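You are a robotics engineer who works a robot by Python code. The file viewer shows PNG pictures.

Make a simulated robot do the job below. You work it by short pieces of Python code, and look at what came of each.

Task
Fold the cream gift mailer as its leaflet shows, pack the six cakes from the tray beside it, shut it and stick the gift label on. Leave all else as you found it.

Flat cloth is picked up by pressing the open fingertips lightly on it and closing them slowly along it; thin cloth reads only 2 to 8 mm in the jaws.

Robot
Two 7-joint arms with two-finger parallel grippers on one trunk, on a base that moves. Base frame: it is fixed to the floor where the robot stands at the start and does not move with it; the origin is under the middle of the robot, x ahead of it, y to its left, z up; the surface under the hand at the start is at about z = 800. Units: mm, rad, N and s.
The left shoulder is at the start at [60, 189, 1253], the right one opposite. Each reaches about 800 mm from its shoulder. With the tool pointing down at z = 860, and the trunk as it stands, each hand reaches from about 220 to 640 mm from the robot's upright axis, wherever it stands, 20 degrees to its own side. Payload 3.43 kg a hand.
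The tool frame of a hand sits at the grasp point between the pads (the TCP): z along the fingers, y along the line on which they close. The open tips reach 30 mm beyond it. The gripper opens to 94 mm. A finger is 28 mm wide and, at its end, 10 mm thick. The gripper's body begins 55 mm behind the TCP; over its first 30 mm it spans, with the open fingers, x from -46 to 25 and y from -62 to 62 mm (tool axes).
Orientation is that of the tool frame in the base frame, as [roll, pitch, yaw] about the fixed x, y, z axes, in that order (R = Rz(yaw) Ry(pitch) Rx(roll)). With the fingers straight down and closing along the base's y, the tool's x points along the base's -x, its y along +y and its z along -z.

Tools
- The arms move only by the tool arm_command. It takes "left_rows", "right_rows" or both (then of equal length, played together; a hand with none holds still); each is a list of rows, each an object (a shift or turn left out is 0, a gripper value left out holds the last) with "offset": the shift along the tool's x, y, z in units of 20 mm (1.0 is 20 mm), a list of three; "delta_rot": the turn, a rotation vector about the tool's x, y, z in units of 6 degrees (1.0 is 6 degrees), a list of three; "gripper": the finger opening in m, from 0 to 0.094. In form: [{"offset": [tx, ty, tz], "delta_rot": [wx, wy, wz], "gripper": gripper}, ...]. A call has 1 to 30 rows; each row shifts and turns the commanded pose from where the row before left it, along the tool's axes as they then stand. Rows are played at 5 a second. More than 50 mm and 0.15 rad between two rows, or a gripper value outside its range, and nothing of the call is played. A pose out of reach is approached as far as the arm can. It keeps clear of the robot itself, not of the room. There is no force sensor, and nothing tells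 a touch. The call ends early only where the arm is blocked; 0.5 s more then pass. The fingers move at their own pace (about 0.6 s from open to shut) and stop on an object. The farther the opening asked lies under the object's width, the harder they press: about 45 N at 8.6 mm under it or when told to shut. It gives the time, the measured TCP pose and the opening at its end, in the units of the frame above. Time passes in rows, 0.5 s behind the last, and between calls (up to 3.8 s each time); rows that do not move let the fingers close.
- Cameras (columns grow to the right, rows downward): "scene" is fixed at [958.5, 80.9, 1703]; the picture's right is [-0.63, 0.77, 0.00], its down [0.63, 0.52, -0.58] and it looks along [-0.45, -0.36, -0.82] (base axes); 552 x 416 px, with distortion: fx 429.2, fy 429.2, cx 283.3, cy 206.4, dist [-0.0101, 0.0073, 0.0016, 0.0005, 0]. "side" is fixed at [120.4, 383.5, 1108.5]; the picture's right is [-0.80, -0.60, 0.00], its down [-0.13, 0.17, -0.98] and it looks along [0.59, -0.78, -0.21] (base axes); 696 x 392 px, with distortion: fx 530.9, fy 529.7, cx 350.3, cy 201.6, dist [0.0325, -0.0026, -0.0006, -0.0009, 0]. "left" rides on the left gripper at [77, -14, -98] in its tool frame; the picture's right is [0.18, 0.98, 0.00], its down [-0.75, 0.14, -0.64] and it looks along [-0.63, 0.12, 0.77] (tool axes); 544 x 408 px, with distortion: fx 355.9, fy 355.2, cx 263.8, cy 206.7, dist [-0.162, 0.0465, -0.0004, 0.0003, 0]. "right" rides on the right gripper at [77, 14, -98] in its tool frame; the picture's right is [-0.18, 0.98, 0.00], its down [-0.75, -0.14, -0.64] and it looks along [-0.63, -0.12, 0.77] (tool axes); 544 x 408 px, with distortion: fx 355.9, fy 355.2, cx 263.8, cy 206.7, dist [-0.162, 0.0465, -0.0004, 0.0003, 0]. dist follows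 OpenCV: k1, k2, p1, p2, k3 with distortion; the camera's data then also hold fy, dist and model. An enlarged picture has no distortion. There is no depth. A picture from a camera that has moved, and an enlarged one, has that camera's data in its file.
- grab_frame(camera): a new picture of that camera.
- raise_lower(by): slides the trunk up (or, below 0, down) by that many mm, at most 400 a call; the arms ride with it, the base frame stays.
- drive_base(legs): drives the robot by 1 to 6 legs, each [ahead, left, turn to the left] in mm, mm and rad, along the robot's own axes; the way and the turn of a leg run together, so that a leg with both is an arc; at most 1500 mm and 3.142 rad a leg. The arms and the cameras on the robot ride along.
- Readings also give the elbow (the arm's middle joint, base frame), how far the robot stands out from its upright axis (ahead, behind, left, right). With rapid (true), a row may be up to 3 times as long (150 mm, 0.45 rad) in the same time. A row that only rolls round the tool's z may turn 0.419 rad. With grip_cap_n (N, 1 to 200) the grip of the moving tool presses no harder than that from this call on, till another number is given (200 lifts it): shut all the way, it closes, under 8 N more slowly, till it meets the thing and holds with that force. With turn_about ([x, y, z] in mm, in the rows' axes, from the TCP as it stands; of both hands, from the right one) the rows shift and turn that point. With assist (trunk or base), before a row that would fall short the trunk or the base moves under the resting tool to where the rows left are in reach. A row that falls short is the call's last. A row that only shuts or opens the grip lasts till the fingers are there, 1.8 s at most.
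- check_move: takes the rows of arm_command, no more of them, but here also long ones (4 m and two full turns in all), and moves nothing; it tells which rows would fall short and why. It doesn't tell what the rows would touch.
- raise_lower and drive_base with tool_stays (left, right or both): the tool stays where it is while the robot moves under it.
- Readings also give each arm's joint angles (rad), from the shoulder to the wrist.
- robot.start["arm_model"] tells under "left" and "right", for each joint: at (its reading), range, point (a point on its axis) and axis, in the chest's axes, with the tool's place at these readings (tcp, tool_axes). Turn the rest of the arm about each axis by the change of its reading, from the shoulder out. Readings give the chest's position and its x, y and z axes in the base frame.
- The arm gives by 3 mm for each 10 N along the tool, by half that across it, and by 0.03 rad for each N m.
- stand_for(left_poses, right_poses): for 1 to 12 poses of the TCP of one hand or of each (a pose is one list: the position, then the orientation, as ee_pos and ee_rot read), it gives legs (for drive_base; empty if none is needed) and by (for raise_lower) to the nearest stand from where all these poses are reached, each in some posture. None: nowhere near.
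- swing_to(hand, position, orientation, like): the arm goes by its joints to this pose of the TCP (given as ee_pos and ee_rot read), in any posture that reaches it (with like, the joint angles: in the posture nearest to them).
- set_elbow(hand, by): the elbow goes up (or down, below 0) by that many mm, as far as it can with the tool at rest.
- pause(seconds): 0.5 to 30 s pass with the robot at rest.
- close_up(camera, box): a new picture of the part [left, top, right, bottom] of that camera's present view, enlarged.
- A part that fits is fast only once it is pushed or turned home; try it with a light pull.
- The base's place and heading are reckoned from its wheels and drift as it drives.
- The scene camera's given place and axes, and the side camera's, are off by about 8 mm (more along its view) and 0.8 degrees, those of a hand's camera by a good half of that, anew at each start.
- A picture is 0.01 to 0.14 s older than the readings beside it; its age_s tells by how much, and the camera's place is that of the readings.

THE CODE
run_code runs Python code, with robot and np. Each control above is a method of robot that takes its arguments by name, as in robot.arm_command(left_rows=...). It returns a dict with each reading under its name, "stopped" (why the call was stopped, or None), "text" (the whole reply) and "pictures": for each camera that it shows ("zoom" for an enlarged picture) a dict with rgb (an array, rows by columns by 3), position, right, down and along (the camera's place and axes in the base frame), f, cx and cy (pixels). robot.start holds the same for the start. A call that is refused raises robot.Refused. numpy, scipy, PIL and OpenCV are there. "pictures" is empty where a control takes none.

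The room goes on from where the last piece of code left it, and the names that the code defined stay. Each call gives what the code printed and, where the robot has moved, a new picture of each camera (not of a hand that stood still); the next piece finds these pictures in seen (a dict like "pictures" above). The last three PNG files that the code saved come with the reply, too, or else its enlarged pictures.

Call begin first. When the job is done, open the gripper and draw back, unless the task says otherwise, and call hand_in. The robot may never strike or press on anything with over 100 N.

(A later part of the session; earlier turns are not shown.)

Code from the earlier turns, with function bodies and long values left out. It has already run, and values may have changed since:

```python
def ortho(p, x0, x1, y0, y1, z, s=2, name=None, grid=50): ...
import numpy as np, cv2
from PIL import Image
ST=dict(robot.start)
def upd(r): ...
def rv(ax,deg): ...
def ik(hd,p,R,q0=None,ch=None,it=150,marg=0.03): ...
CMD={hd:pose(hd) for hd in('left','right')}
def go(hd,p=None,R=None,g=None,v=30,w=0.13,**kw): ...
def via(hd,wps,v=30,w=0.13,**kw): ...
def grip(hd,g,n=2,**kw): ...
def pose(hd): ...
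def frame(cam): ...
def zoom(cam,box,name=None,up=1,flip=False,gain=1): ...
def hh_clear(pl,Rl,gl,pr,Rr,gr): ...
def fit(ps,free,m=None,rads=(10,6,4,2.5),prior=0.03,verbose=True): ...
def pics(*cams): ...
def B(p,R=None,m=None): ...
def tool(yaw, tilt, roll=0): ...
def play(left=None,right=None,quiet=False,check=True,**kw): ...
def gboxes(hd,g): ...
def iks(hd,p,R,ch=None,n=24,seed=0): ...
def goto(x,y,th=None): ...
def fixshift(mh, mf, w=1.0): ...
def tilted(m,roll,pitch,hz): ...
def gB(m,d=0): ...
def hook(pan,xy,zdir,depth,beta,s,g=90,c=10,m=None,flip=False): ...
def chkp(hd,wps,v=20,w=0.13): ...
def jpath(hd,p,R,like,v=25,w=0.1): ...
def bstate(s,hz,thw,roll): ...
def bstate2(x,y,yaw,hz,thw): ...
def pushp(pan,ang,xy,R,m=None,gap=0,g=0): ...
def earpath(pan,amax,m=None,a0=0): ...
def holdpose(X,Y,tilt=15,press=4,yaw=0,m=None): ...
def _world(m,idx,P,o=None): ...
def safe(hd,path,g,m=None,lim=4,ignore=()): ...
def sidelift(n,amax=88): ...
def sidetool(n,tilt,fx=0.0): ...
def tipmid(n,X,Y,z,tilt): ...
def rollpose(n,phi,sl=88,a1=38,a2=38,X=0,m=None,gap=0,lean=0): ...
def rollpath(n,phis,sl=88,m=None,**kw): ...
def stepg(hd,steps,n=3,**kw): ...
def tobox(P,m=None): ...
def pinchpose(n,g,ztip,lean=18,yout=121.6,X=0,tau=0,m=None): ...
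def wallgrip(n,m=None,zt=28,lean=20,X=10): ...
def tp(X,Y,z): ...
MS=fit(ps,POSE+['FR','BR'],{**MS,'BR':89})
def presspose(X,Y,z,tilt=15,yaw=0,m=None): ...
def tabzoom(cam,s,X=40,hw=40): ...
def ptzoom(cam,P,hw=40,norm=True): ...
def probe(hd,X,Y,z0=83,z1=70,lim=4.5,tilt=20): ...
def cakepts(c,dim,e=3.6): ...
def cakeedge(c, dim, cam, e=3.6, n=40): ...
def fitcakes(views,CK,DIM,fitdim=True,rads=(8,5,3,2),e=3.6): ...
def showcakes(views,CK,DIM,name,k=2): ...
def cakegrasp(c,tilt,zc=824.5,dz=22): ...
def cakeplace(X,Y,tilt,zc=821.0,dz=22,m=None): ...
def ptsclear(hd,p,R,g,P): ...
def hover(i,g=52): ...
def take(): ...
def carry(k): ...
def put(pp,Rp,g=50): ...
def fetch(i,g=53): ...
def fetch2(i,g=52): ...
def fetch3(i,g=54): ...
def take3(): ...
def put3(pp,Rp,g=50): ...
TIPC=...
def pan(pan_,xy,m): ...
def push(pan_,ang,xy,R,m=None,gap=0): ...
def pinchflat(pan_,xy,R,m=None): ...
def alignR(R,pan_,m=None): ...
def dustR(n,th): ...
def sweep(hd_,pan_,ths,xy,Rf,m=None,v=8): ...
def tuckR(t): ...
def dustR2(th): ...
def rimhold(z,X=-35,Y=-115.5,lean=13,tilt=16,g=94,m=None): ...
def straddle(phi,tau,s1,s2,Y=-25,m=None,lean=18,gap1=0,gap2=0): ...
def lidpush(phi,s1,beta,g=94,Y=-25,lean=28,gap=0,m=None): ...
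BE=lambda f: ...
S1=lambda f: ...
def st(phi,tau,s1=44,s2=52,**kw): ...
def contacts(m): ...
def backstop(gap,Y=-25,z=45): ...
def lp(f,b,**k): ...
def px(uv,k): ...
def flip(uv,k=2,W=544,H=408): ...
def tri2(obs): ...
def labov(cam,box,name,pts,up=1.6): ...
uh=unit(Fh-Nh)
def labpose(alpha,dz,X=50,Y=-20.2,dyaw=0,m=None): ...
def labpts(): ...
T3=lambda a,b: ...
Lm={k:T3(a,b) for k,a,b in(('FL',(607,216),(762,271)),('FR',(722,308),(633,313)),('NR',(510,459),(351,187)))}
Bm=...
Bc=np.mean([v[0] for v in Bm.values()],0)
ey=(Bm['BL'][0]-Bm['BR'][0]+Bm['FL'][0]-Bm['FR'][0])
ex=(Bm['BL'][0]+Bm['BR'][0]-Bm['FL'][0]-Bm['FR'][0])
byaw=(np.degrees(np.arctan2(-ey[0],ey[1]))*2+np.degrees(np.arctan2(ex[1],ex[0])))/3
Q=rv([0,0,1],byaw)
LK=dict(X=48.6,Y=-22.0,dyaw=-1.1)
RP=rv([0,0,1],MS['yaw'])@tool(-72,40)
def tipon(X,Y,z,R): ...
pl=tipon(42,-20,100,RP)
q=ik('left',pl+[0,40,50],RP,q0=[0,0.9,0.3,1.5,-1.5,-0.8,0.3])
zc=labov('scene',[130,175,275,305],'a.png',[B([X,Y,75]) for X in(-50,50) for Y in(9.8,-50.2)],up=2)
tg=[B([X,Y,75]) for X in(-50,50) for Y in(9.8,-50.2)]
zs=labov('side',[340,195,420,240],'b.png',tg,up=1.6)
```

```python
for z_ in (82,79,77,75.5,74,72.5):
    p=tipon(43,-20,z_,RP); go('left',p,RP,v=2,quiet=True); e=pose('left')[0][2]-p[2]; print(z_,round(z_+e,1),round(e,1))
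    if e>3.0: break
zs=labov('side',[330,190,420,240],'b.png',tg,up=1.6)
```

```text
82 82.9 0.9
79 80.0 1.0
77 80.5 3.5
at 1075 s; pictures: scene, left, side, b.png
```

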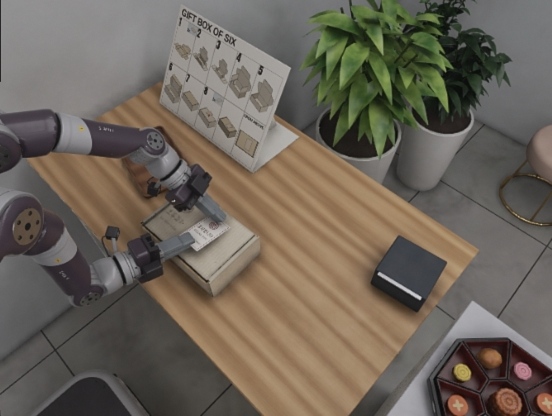

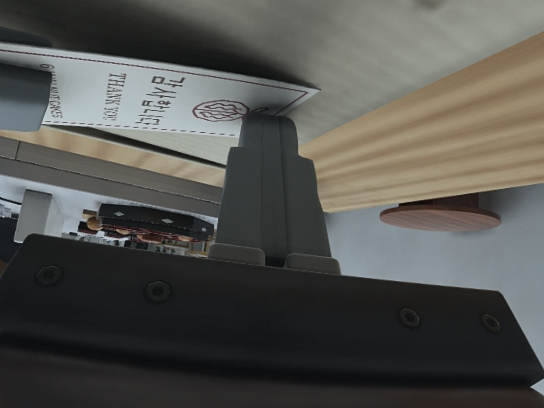

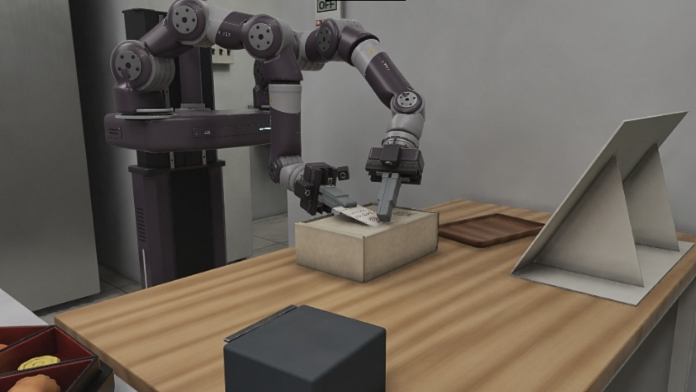

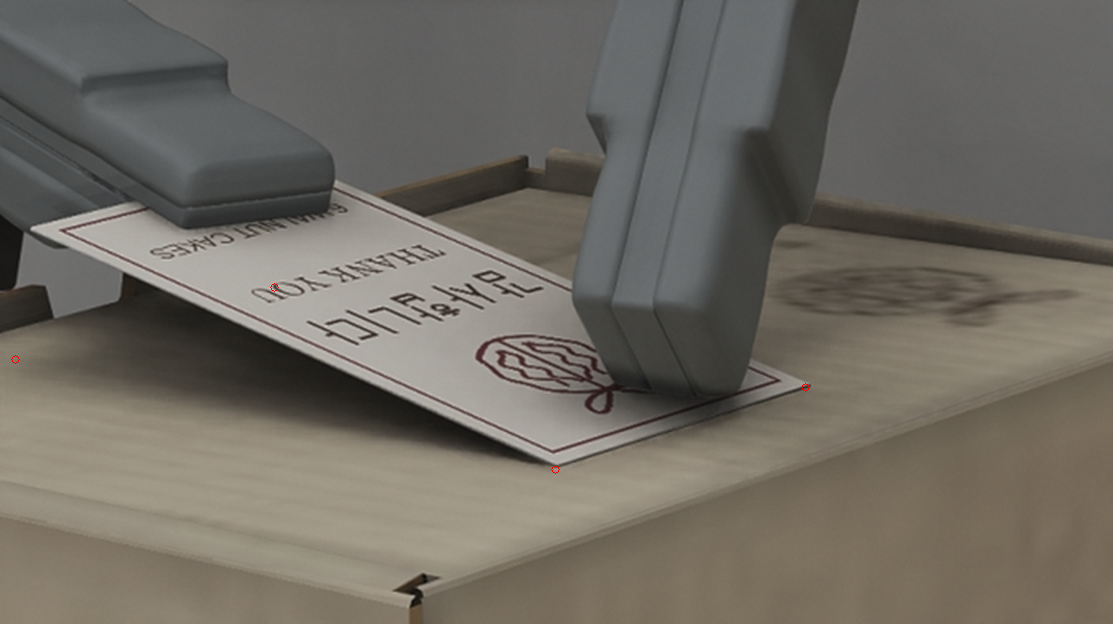

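```python
go('left',tipon(43,-20,76,RP),RP,v=1,quiet=True)
p,R=CMD['right']; play(right=[(p+R[:,1]*1,R,6),(p+R[:,1]*2,R),(p+R[:,1]*2,R),(p+R[:,1]*2,R)])
p,R=CMD['right']; go('right',p-R@uh*10,R,v=2.5)
zs=labov('side',[330,190,420,240],'a.png',tg,up=1.2)
go('right',p-R@uh*28,R,v=2.5)
zs=labov('side',[330,190,420,240],'b.png',tg,up=1.2)
```

```text
right t 1075.8 pos [418.8 -66.1 902.2] err [-0.7 -0.6  0.6] rerr [-0.3  0.   0.2] grip 6.3 q [-0.53  0.96  0.6   1.6   0.71 -1.38  1.53]
right t 1076.9 pos [409.8 -65.4 903.6] err [ 0.1  0.3 -0.1] rerr [-0.3  0.   0.3] grip 6.3 q [-0.55  0.94  0.61  1.63  0.72 -1.4   1.55]
right t 1078.8 pos [393.4 -67.5 907.2] err [ 1.3 -1.5 -0.2] rerr [-0.3  0.   0.2] grip 6.2 q [-0.57  0.91  0.64  1.67  0.74 -1.43  1.58]
at 1079 s; pictures: scene, right, side, a.png, b.png
```

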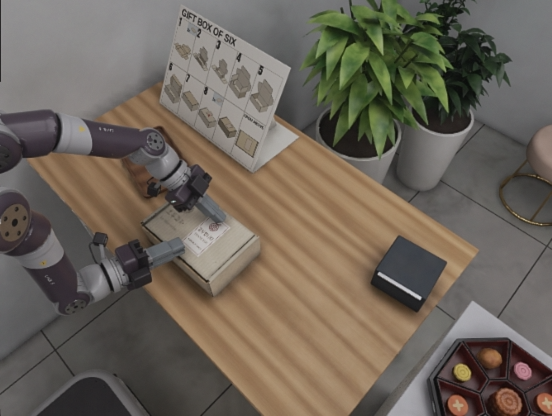

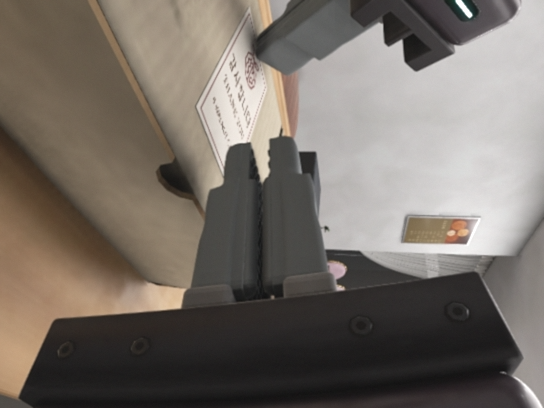

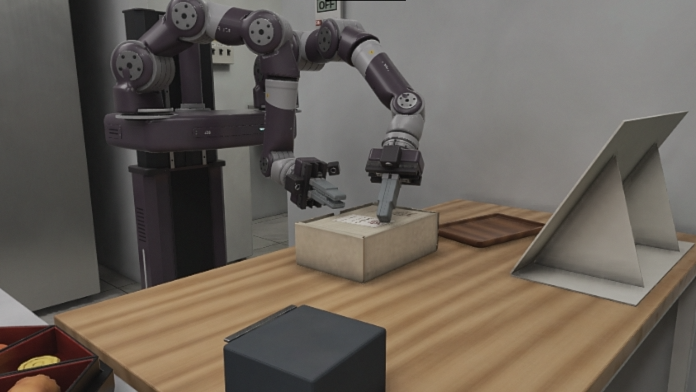

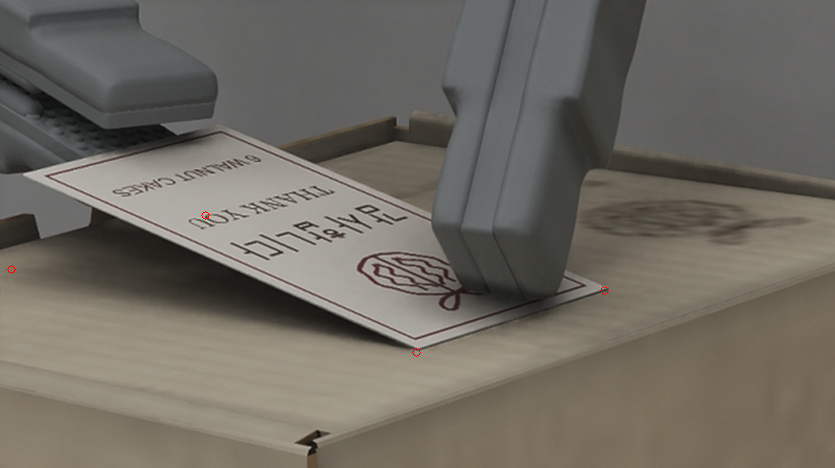

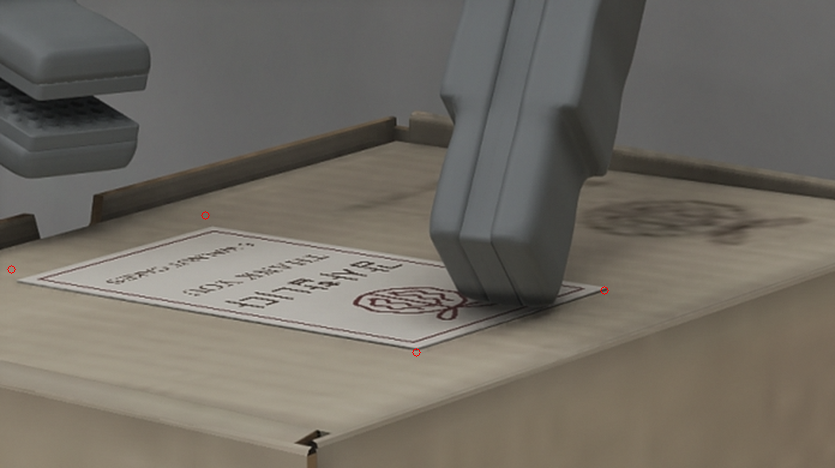

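```python
p,R=CMD['right']; via('right',[(p+[-10,0,40],R),([400,-290,980],R)],v=15,quiet=True)
def presslab(X,Y,lim=4.0):
    z0=77-(45-X)*0.04
    go('left',tipon(X,Y,z0+10,RP),RP,v=10,quiet=True); base=pose('left')[0][2]-CMD['left'][0][2]
    for d in (2,-1,-2.5,-4,-5.5):
        p=tipon(X,Y,z0+d,RP); go('left',p,RP,v=2.5,quiet=True); e=pose('left')[0][2]-p[2]
        if e>lim: break
    upd(robot.pause(seconds=1.0)); print(X,Y,'base',round(base,1),'z',round(z0+d+e,1),'err',round(e,1))
    go('left',tipon(X,Y,z0+10,RP),RP,v=5,quiet=True)
go('left',tipon(43,-20,73.5,RP),RP,v=1); upd(robot.pause(seconds=1.0))
go('left',tipon(43,-20,87,RP),RP,v=4,quiet=True)
for X,Y in((0,-20),(-34,-20)): presslab(X,Y)
zs=labov('side',[300,190,420,257],'b.png',tg,up=1.4)
```

```text
left t 1084.3 pos [521.8 -61.5 909.4] err [-1.  -0.7  4.1] rerr [-0.   0.1 -0. ] grip 0.1 q [-0.23  1.31 -0.01  0.98 -2.15 -0.7   1.43]
0 -20 base 1.5 z 76.9 err 4.2
-34 -20 base 1.0 z 74.5 err 4.7
at 1099 s; pictures: scene, right, left, side, b.png
```

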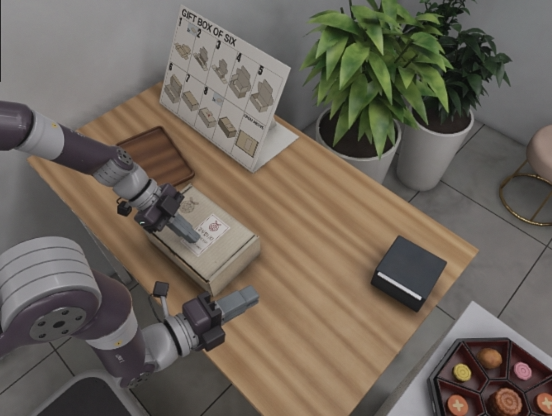

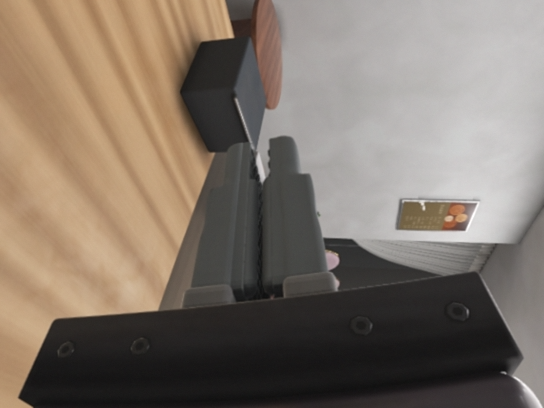

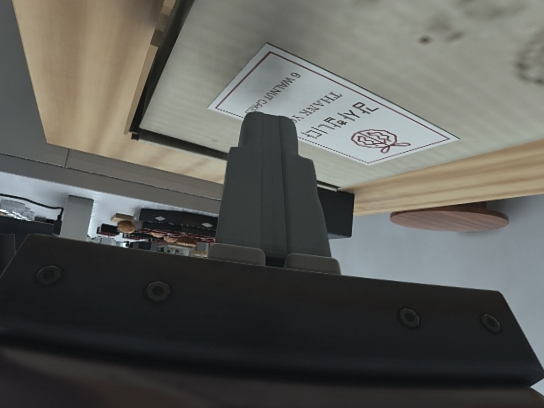

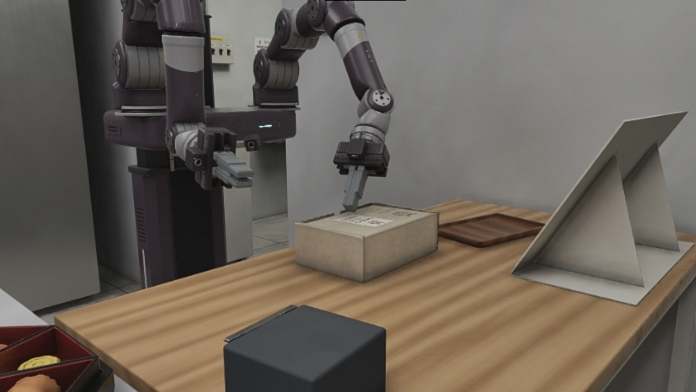

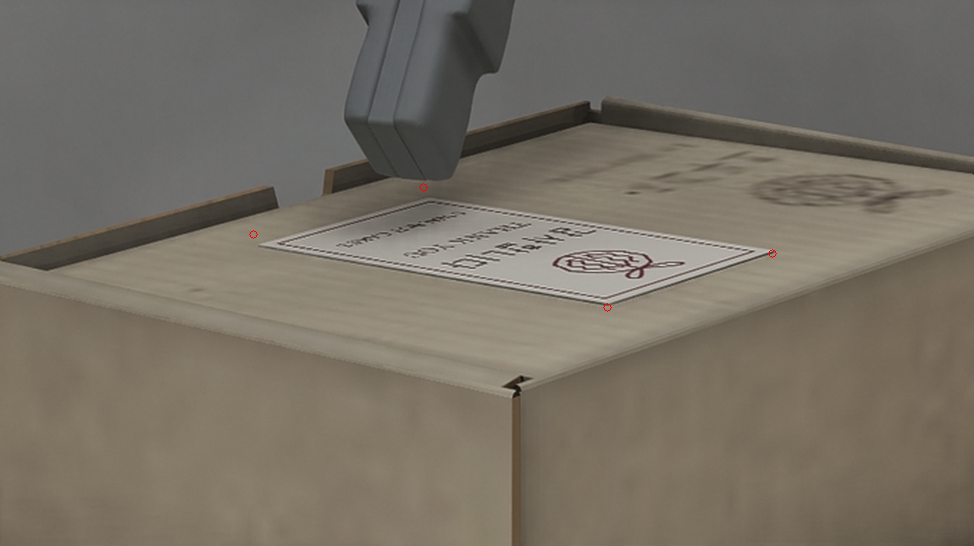

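```python
for X,Y in((-34,0),(-34,-40),(0,-40),(36,-40),(36,0),(0,0)): presslab(X,Y,3.6)
go('left',tipon(10,20,110,RP),RP,v=15,quiet=True)
z_a=zoom('side',[300,190,420,257]); c_a=zoom('scene',[170,200,250,260])
go('left',tipon(0,-20,86,RP),RP,v=15,quiet=True)
go('left',tipon(0,-20,74,RP),RP,v=2)
go('left',tipon(0,-13,74,RP),RP,v=1)
go('left',tipon(0,-13,86,RP),RP,v=3,quiet=True)
go('left',tipon(10,20,110,RP),RP,v=15,quiet=True)
z_b=zoom('side',[300,190,420,257]); c_b=zoom('scene',[170,200,250,260])
mix=lambda a,b: np.stack([a['rgb'][...,1],b['rgb'][...,1],b['rgb'][...,1]],-1)
Image.fromarray(mix(z_a,z_b)).resize((1044,584)).save('a.png'); Image.fromarray(mix(c_a,c_b)).resize((1104,828)).save('b.png')
```

```text
-34 0 base 1.7 z 74.6 err 4.8
-34 -40 base -0.0 z 75.5 err 4.2
0 -40 base 1.5 z 75.4 err 4.2
36 -40 base 1.1 z 77.9 err 3.8
36 0 base 1.7 z 76.9 err 4.3
0 0 base 1.2 z 75.0 err 3.8
left t 1135.9 pos [478.4 -58.9 908.8] err [-1.4  3.5  3. ] rerr [-0.1 -0.1  0.2] grip 0.1 q [-0.24  1.1   0.13  1.23 -1.92 -0.6   1.15]
left t 1137.6 pos [477.8 -51.4 907.2] err [-1.7  4.   1.4] rerr [-0.1 -0.1  0.2] grip 0.1 q [-0.23  1.09  0.14  1.24 -1.92 -0.6   1.13]
at 1140 s; pictures: scene, left, side, a.png, b.png
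```

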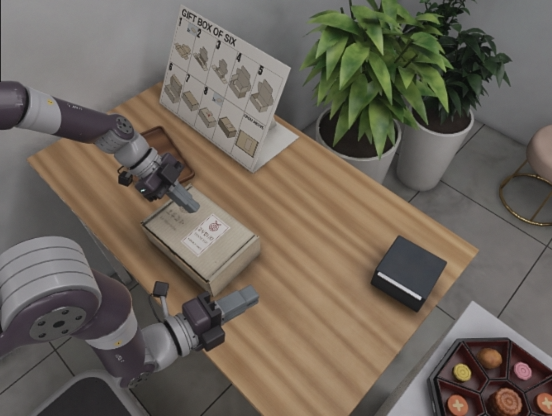

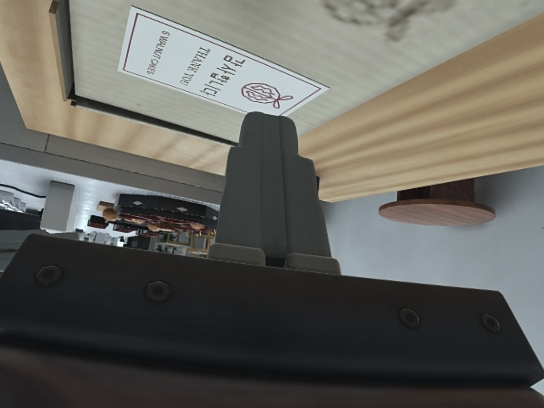

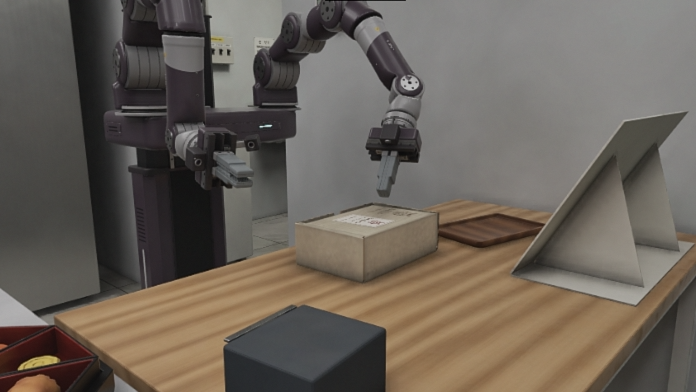

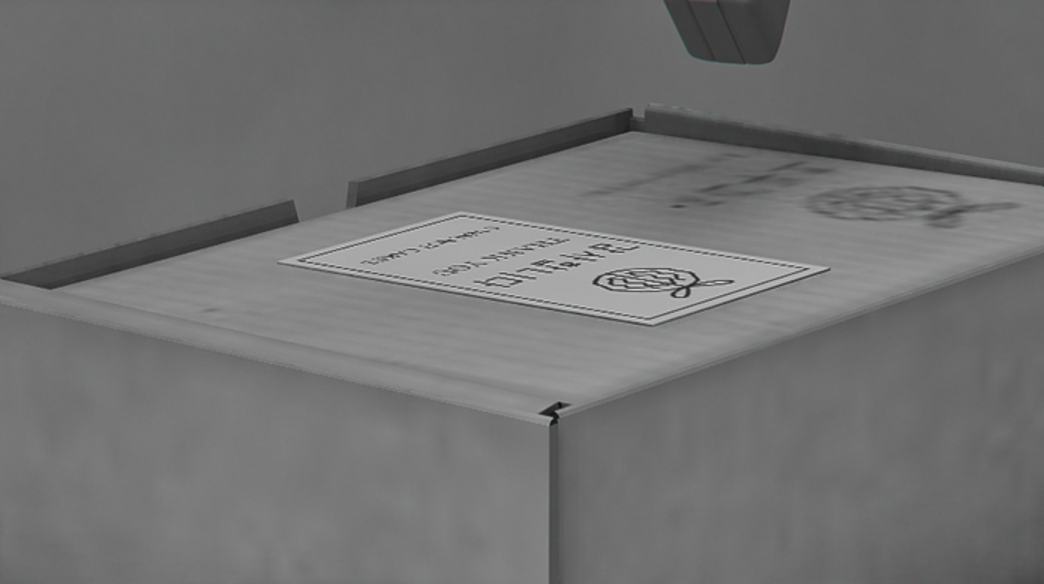

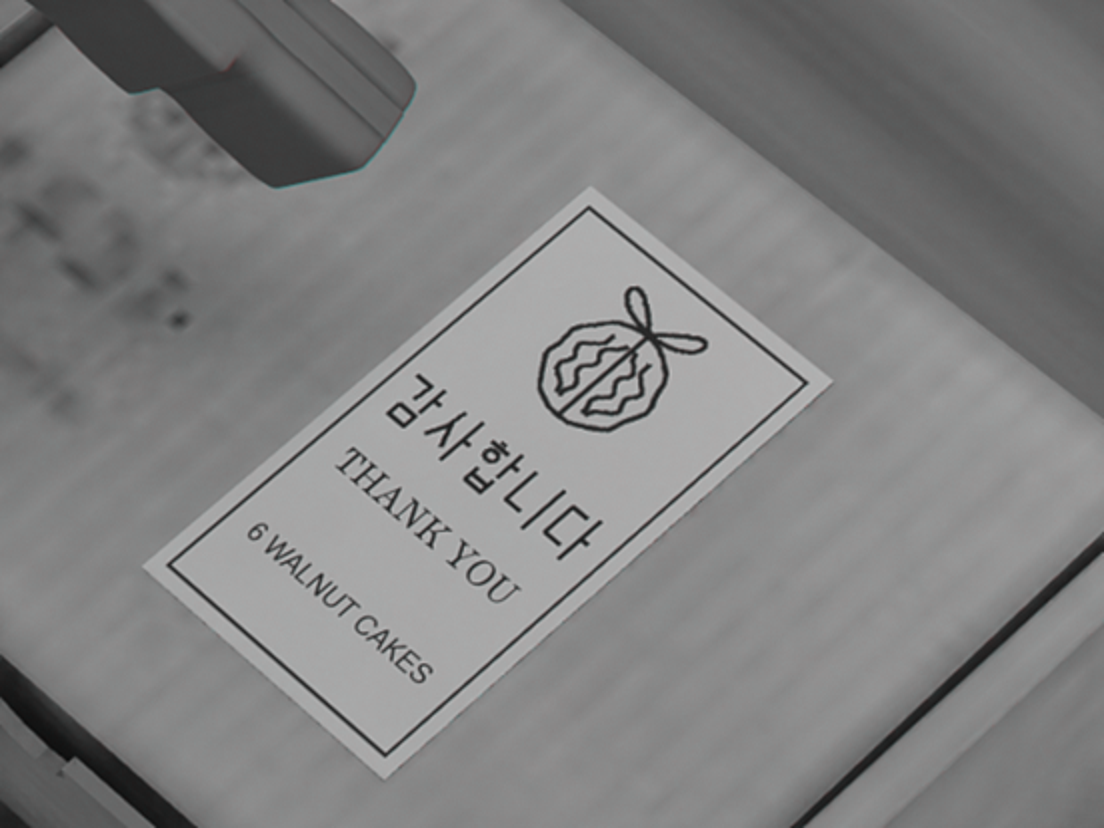

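```python
p,R=CMD['left']; via('left',[(p+[0,30,60],R),([380,230,1020],tool(-20,38),80)],v=22,w=0.1,quiet=True)
p,R=CMD['right']; go('right',[330,-330,1020],R,g=80,v=20,quiet=True)
grip('left',85,3,quiet=True,grip_cap_n=200); grip('right',85,3,quiet=True,grip_cap_n=200)
upd(robot.pause(seconds=8))
ps=pics('left','scene','side',('scene',[130,175,275,305]),('side',[280,185,450,290])); m=fit(ps,['x','y','yaw','Bk','Lid','F'],MS,rads=(6,4,2.5))
zc=zoom('scene',[130,175,275,305],'a.png',up=2); zs=zoom('side',[280,185,450,290],'b.png',up=1.6)
ortho(zc,380,590,-200,100,873,3.5,'c.png',1000)
print(ST['left_gripper_width'],ST['right_gripper_width'],pose('left')[0],pose('right')[0])
```

```text
x=482.5 y=-51.6 yaw=2.2 Bk=92.9 Lid=90.0 F=89.1 | n [99, 432, 389, 422, 384] med 0.24
84.7 85.2 [ 378.233  234.041 1022.   ] [ 330.357 -330.656 1019.   ]
at 1156 s; pictures: scene, right, left, side, a.png, b.png, c.png
```

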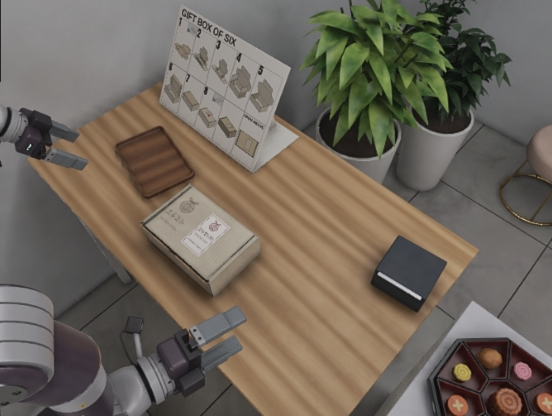

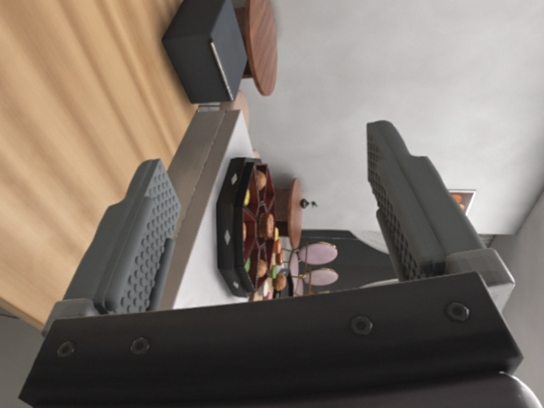

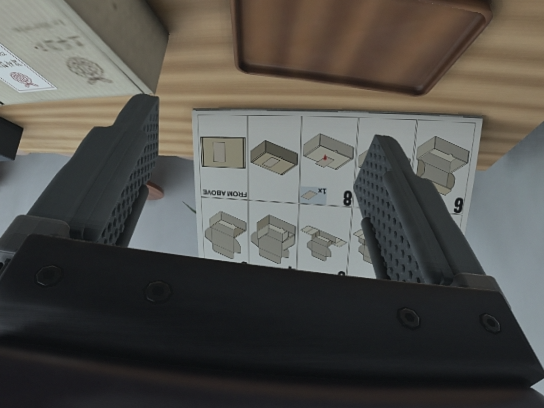

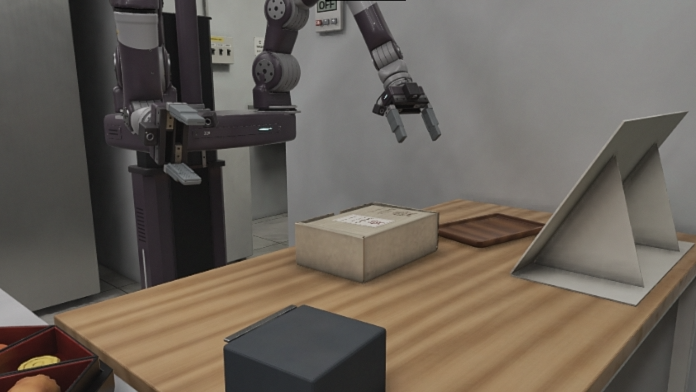

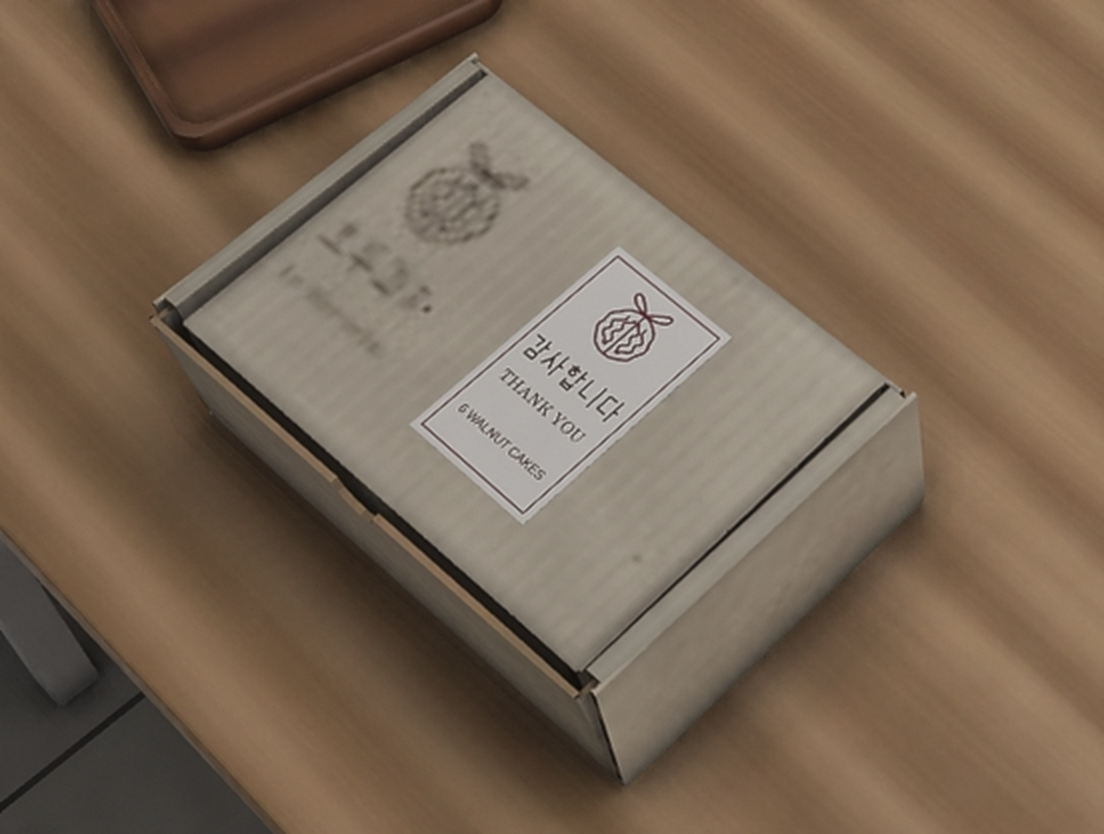

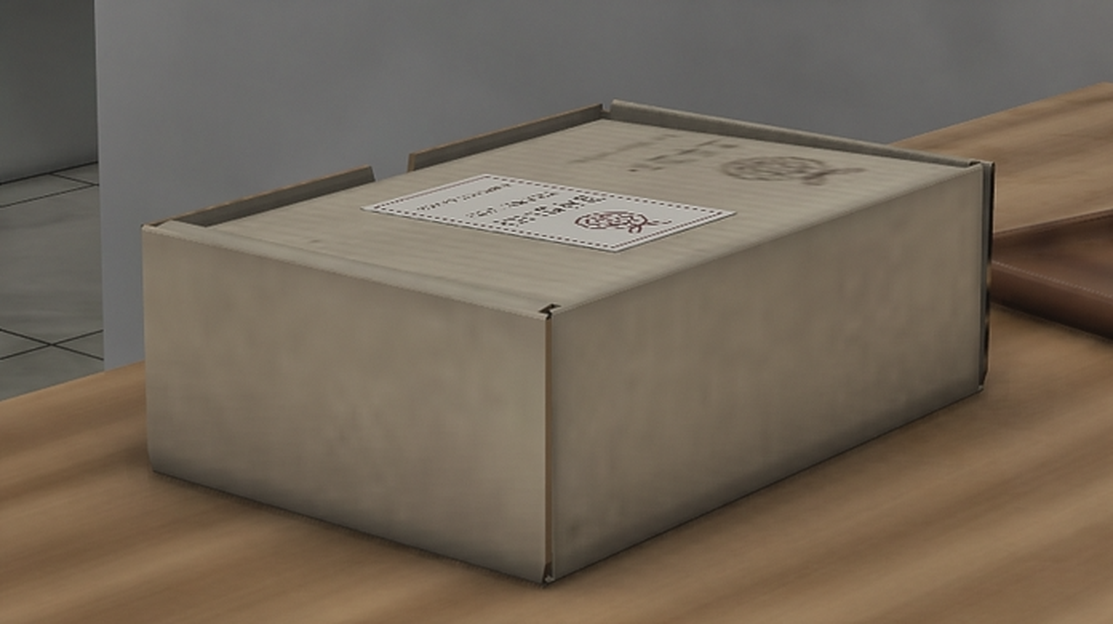

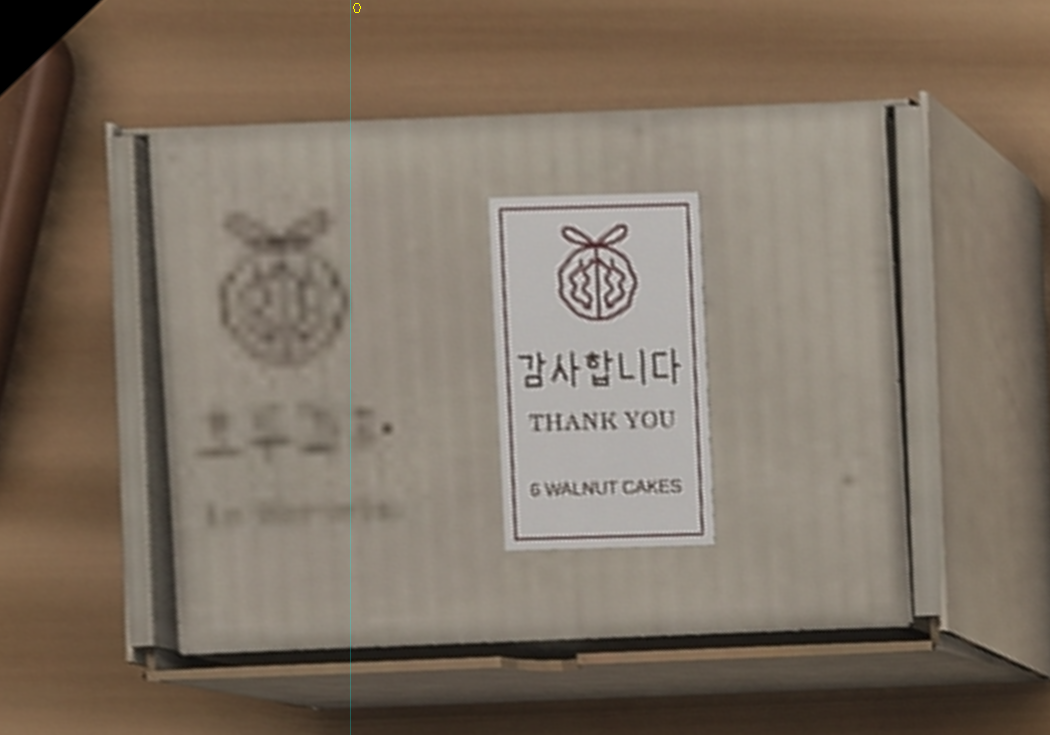

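```python
a=robot.start['pictures']['scene']['rgb']; b=frame('scene')['rgb']
mixd=np.stack([a[...,1],b[...,1],b[...,1]],-1)
Image.fromarray(np.hstack([a,b,mixd])).save('a.png')
```

```text
at 1156 s; pictures: a.png
```

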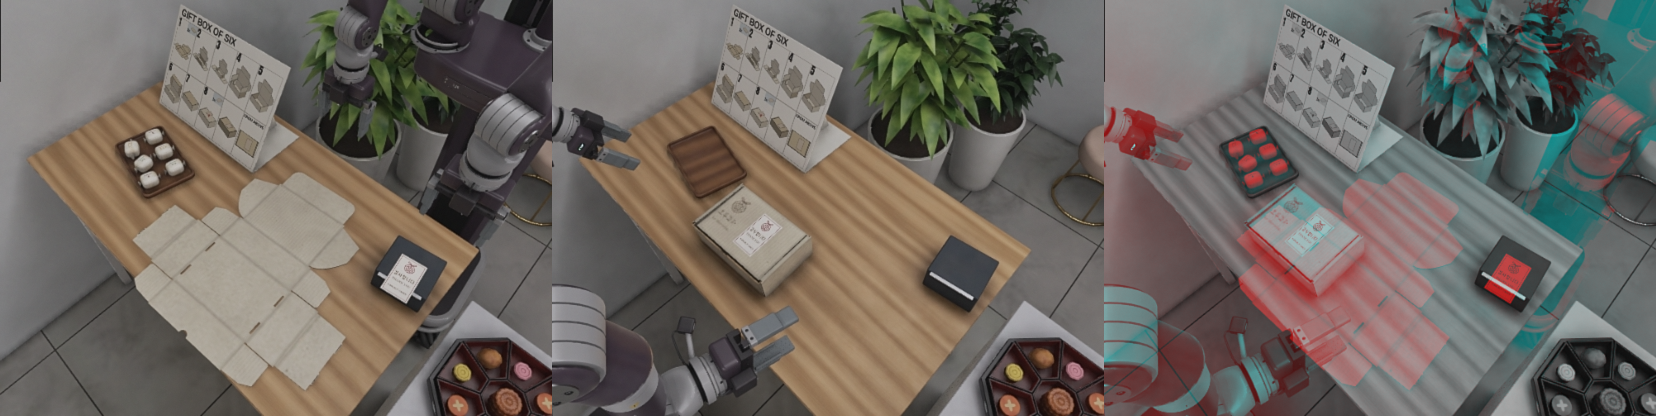

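Request:
hand_in()

```text
Handed in.
```

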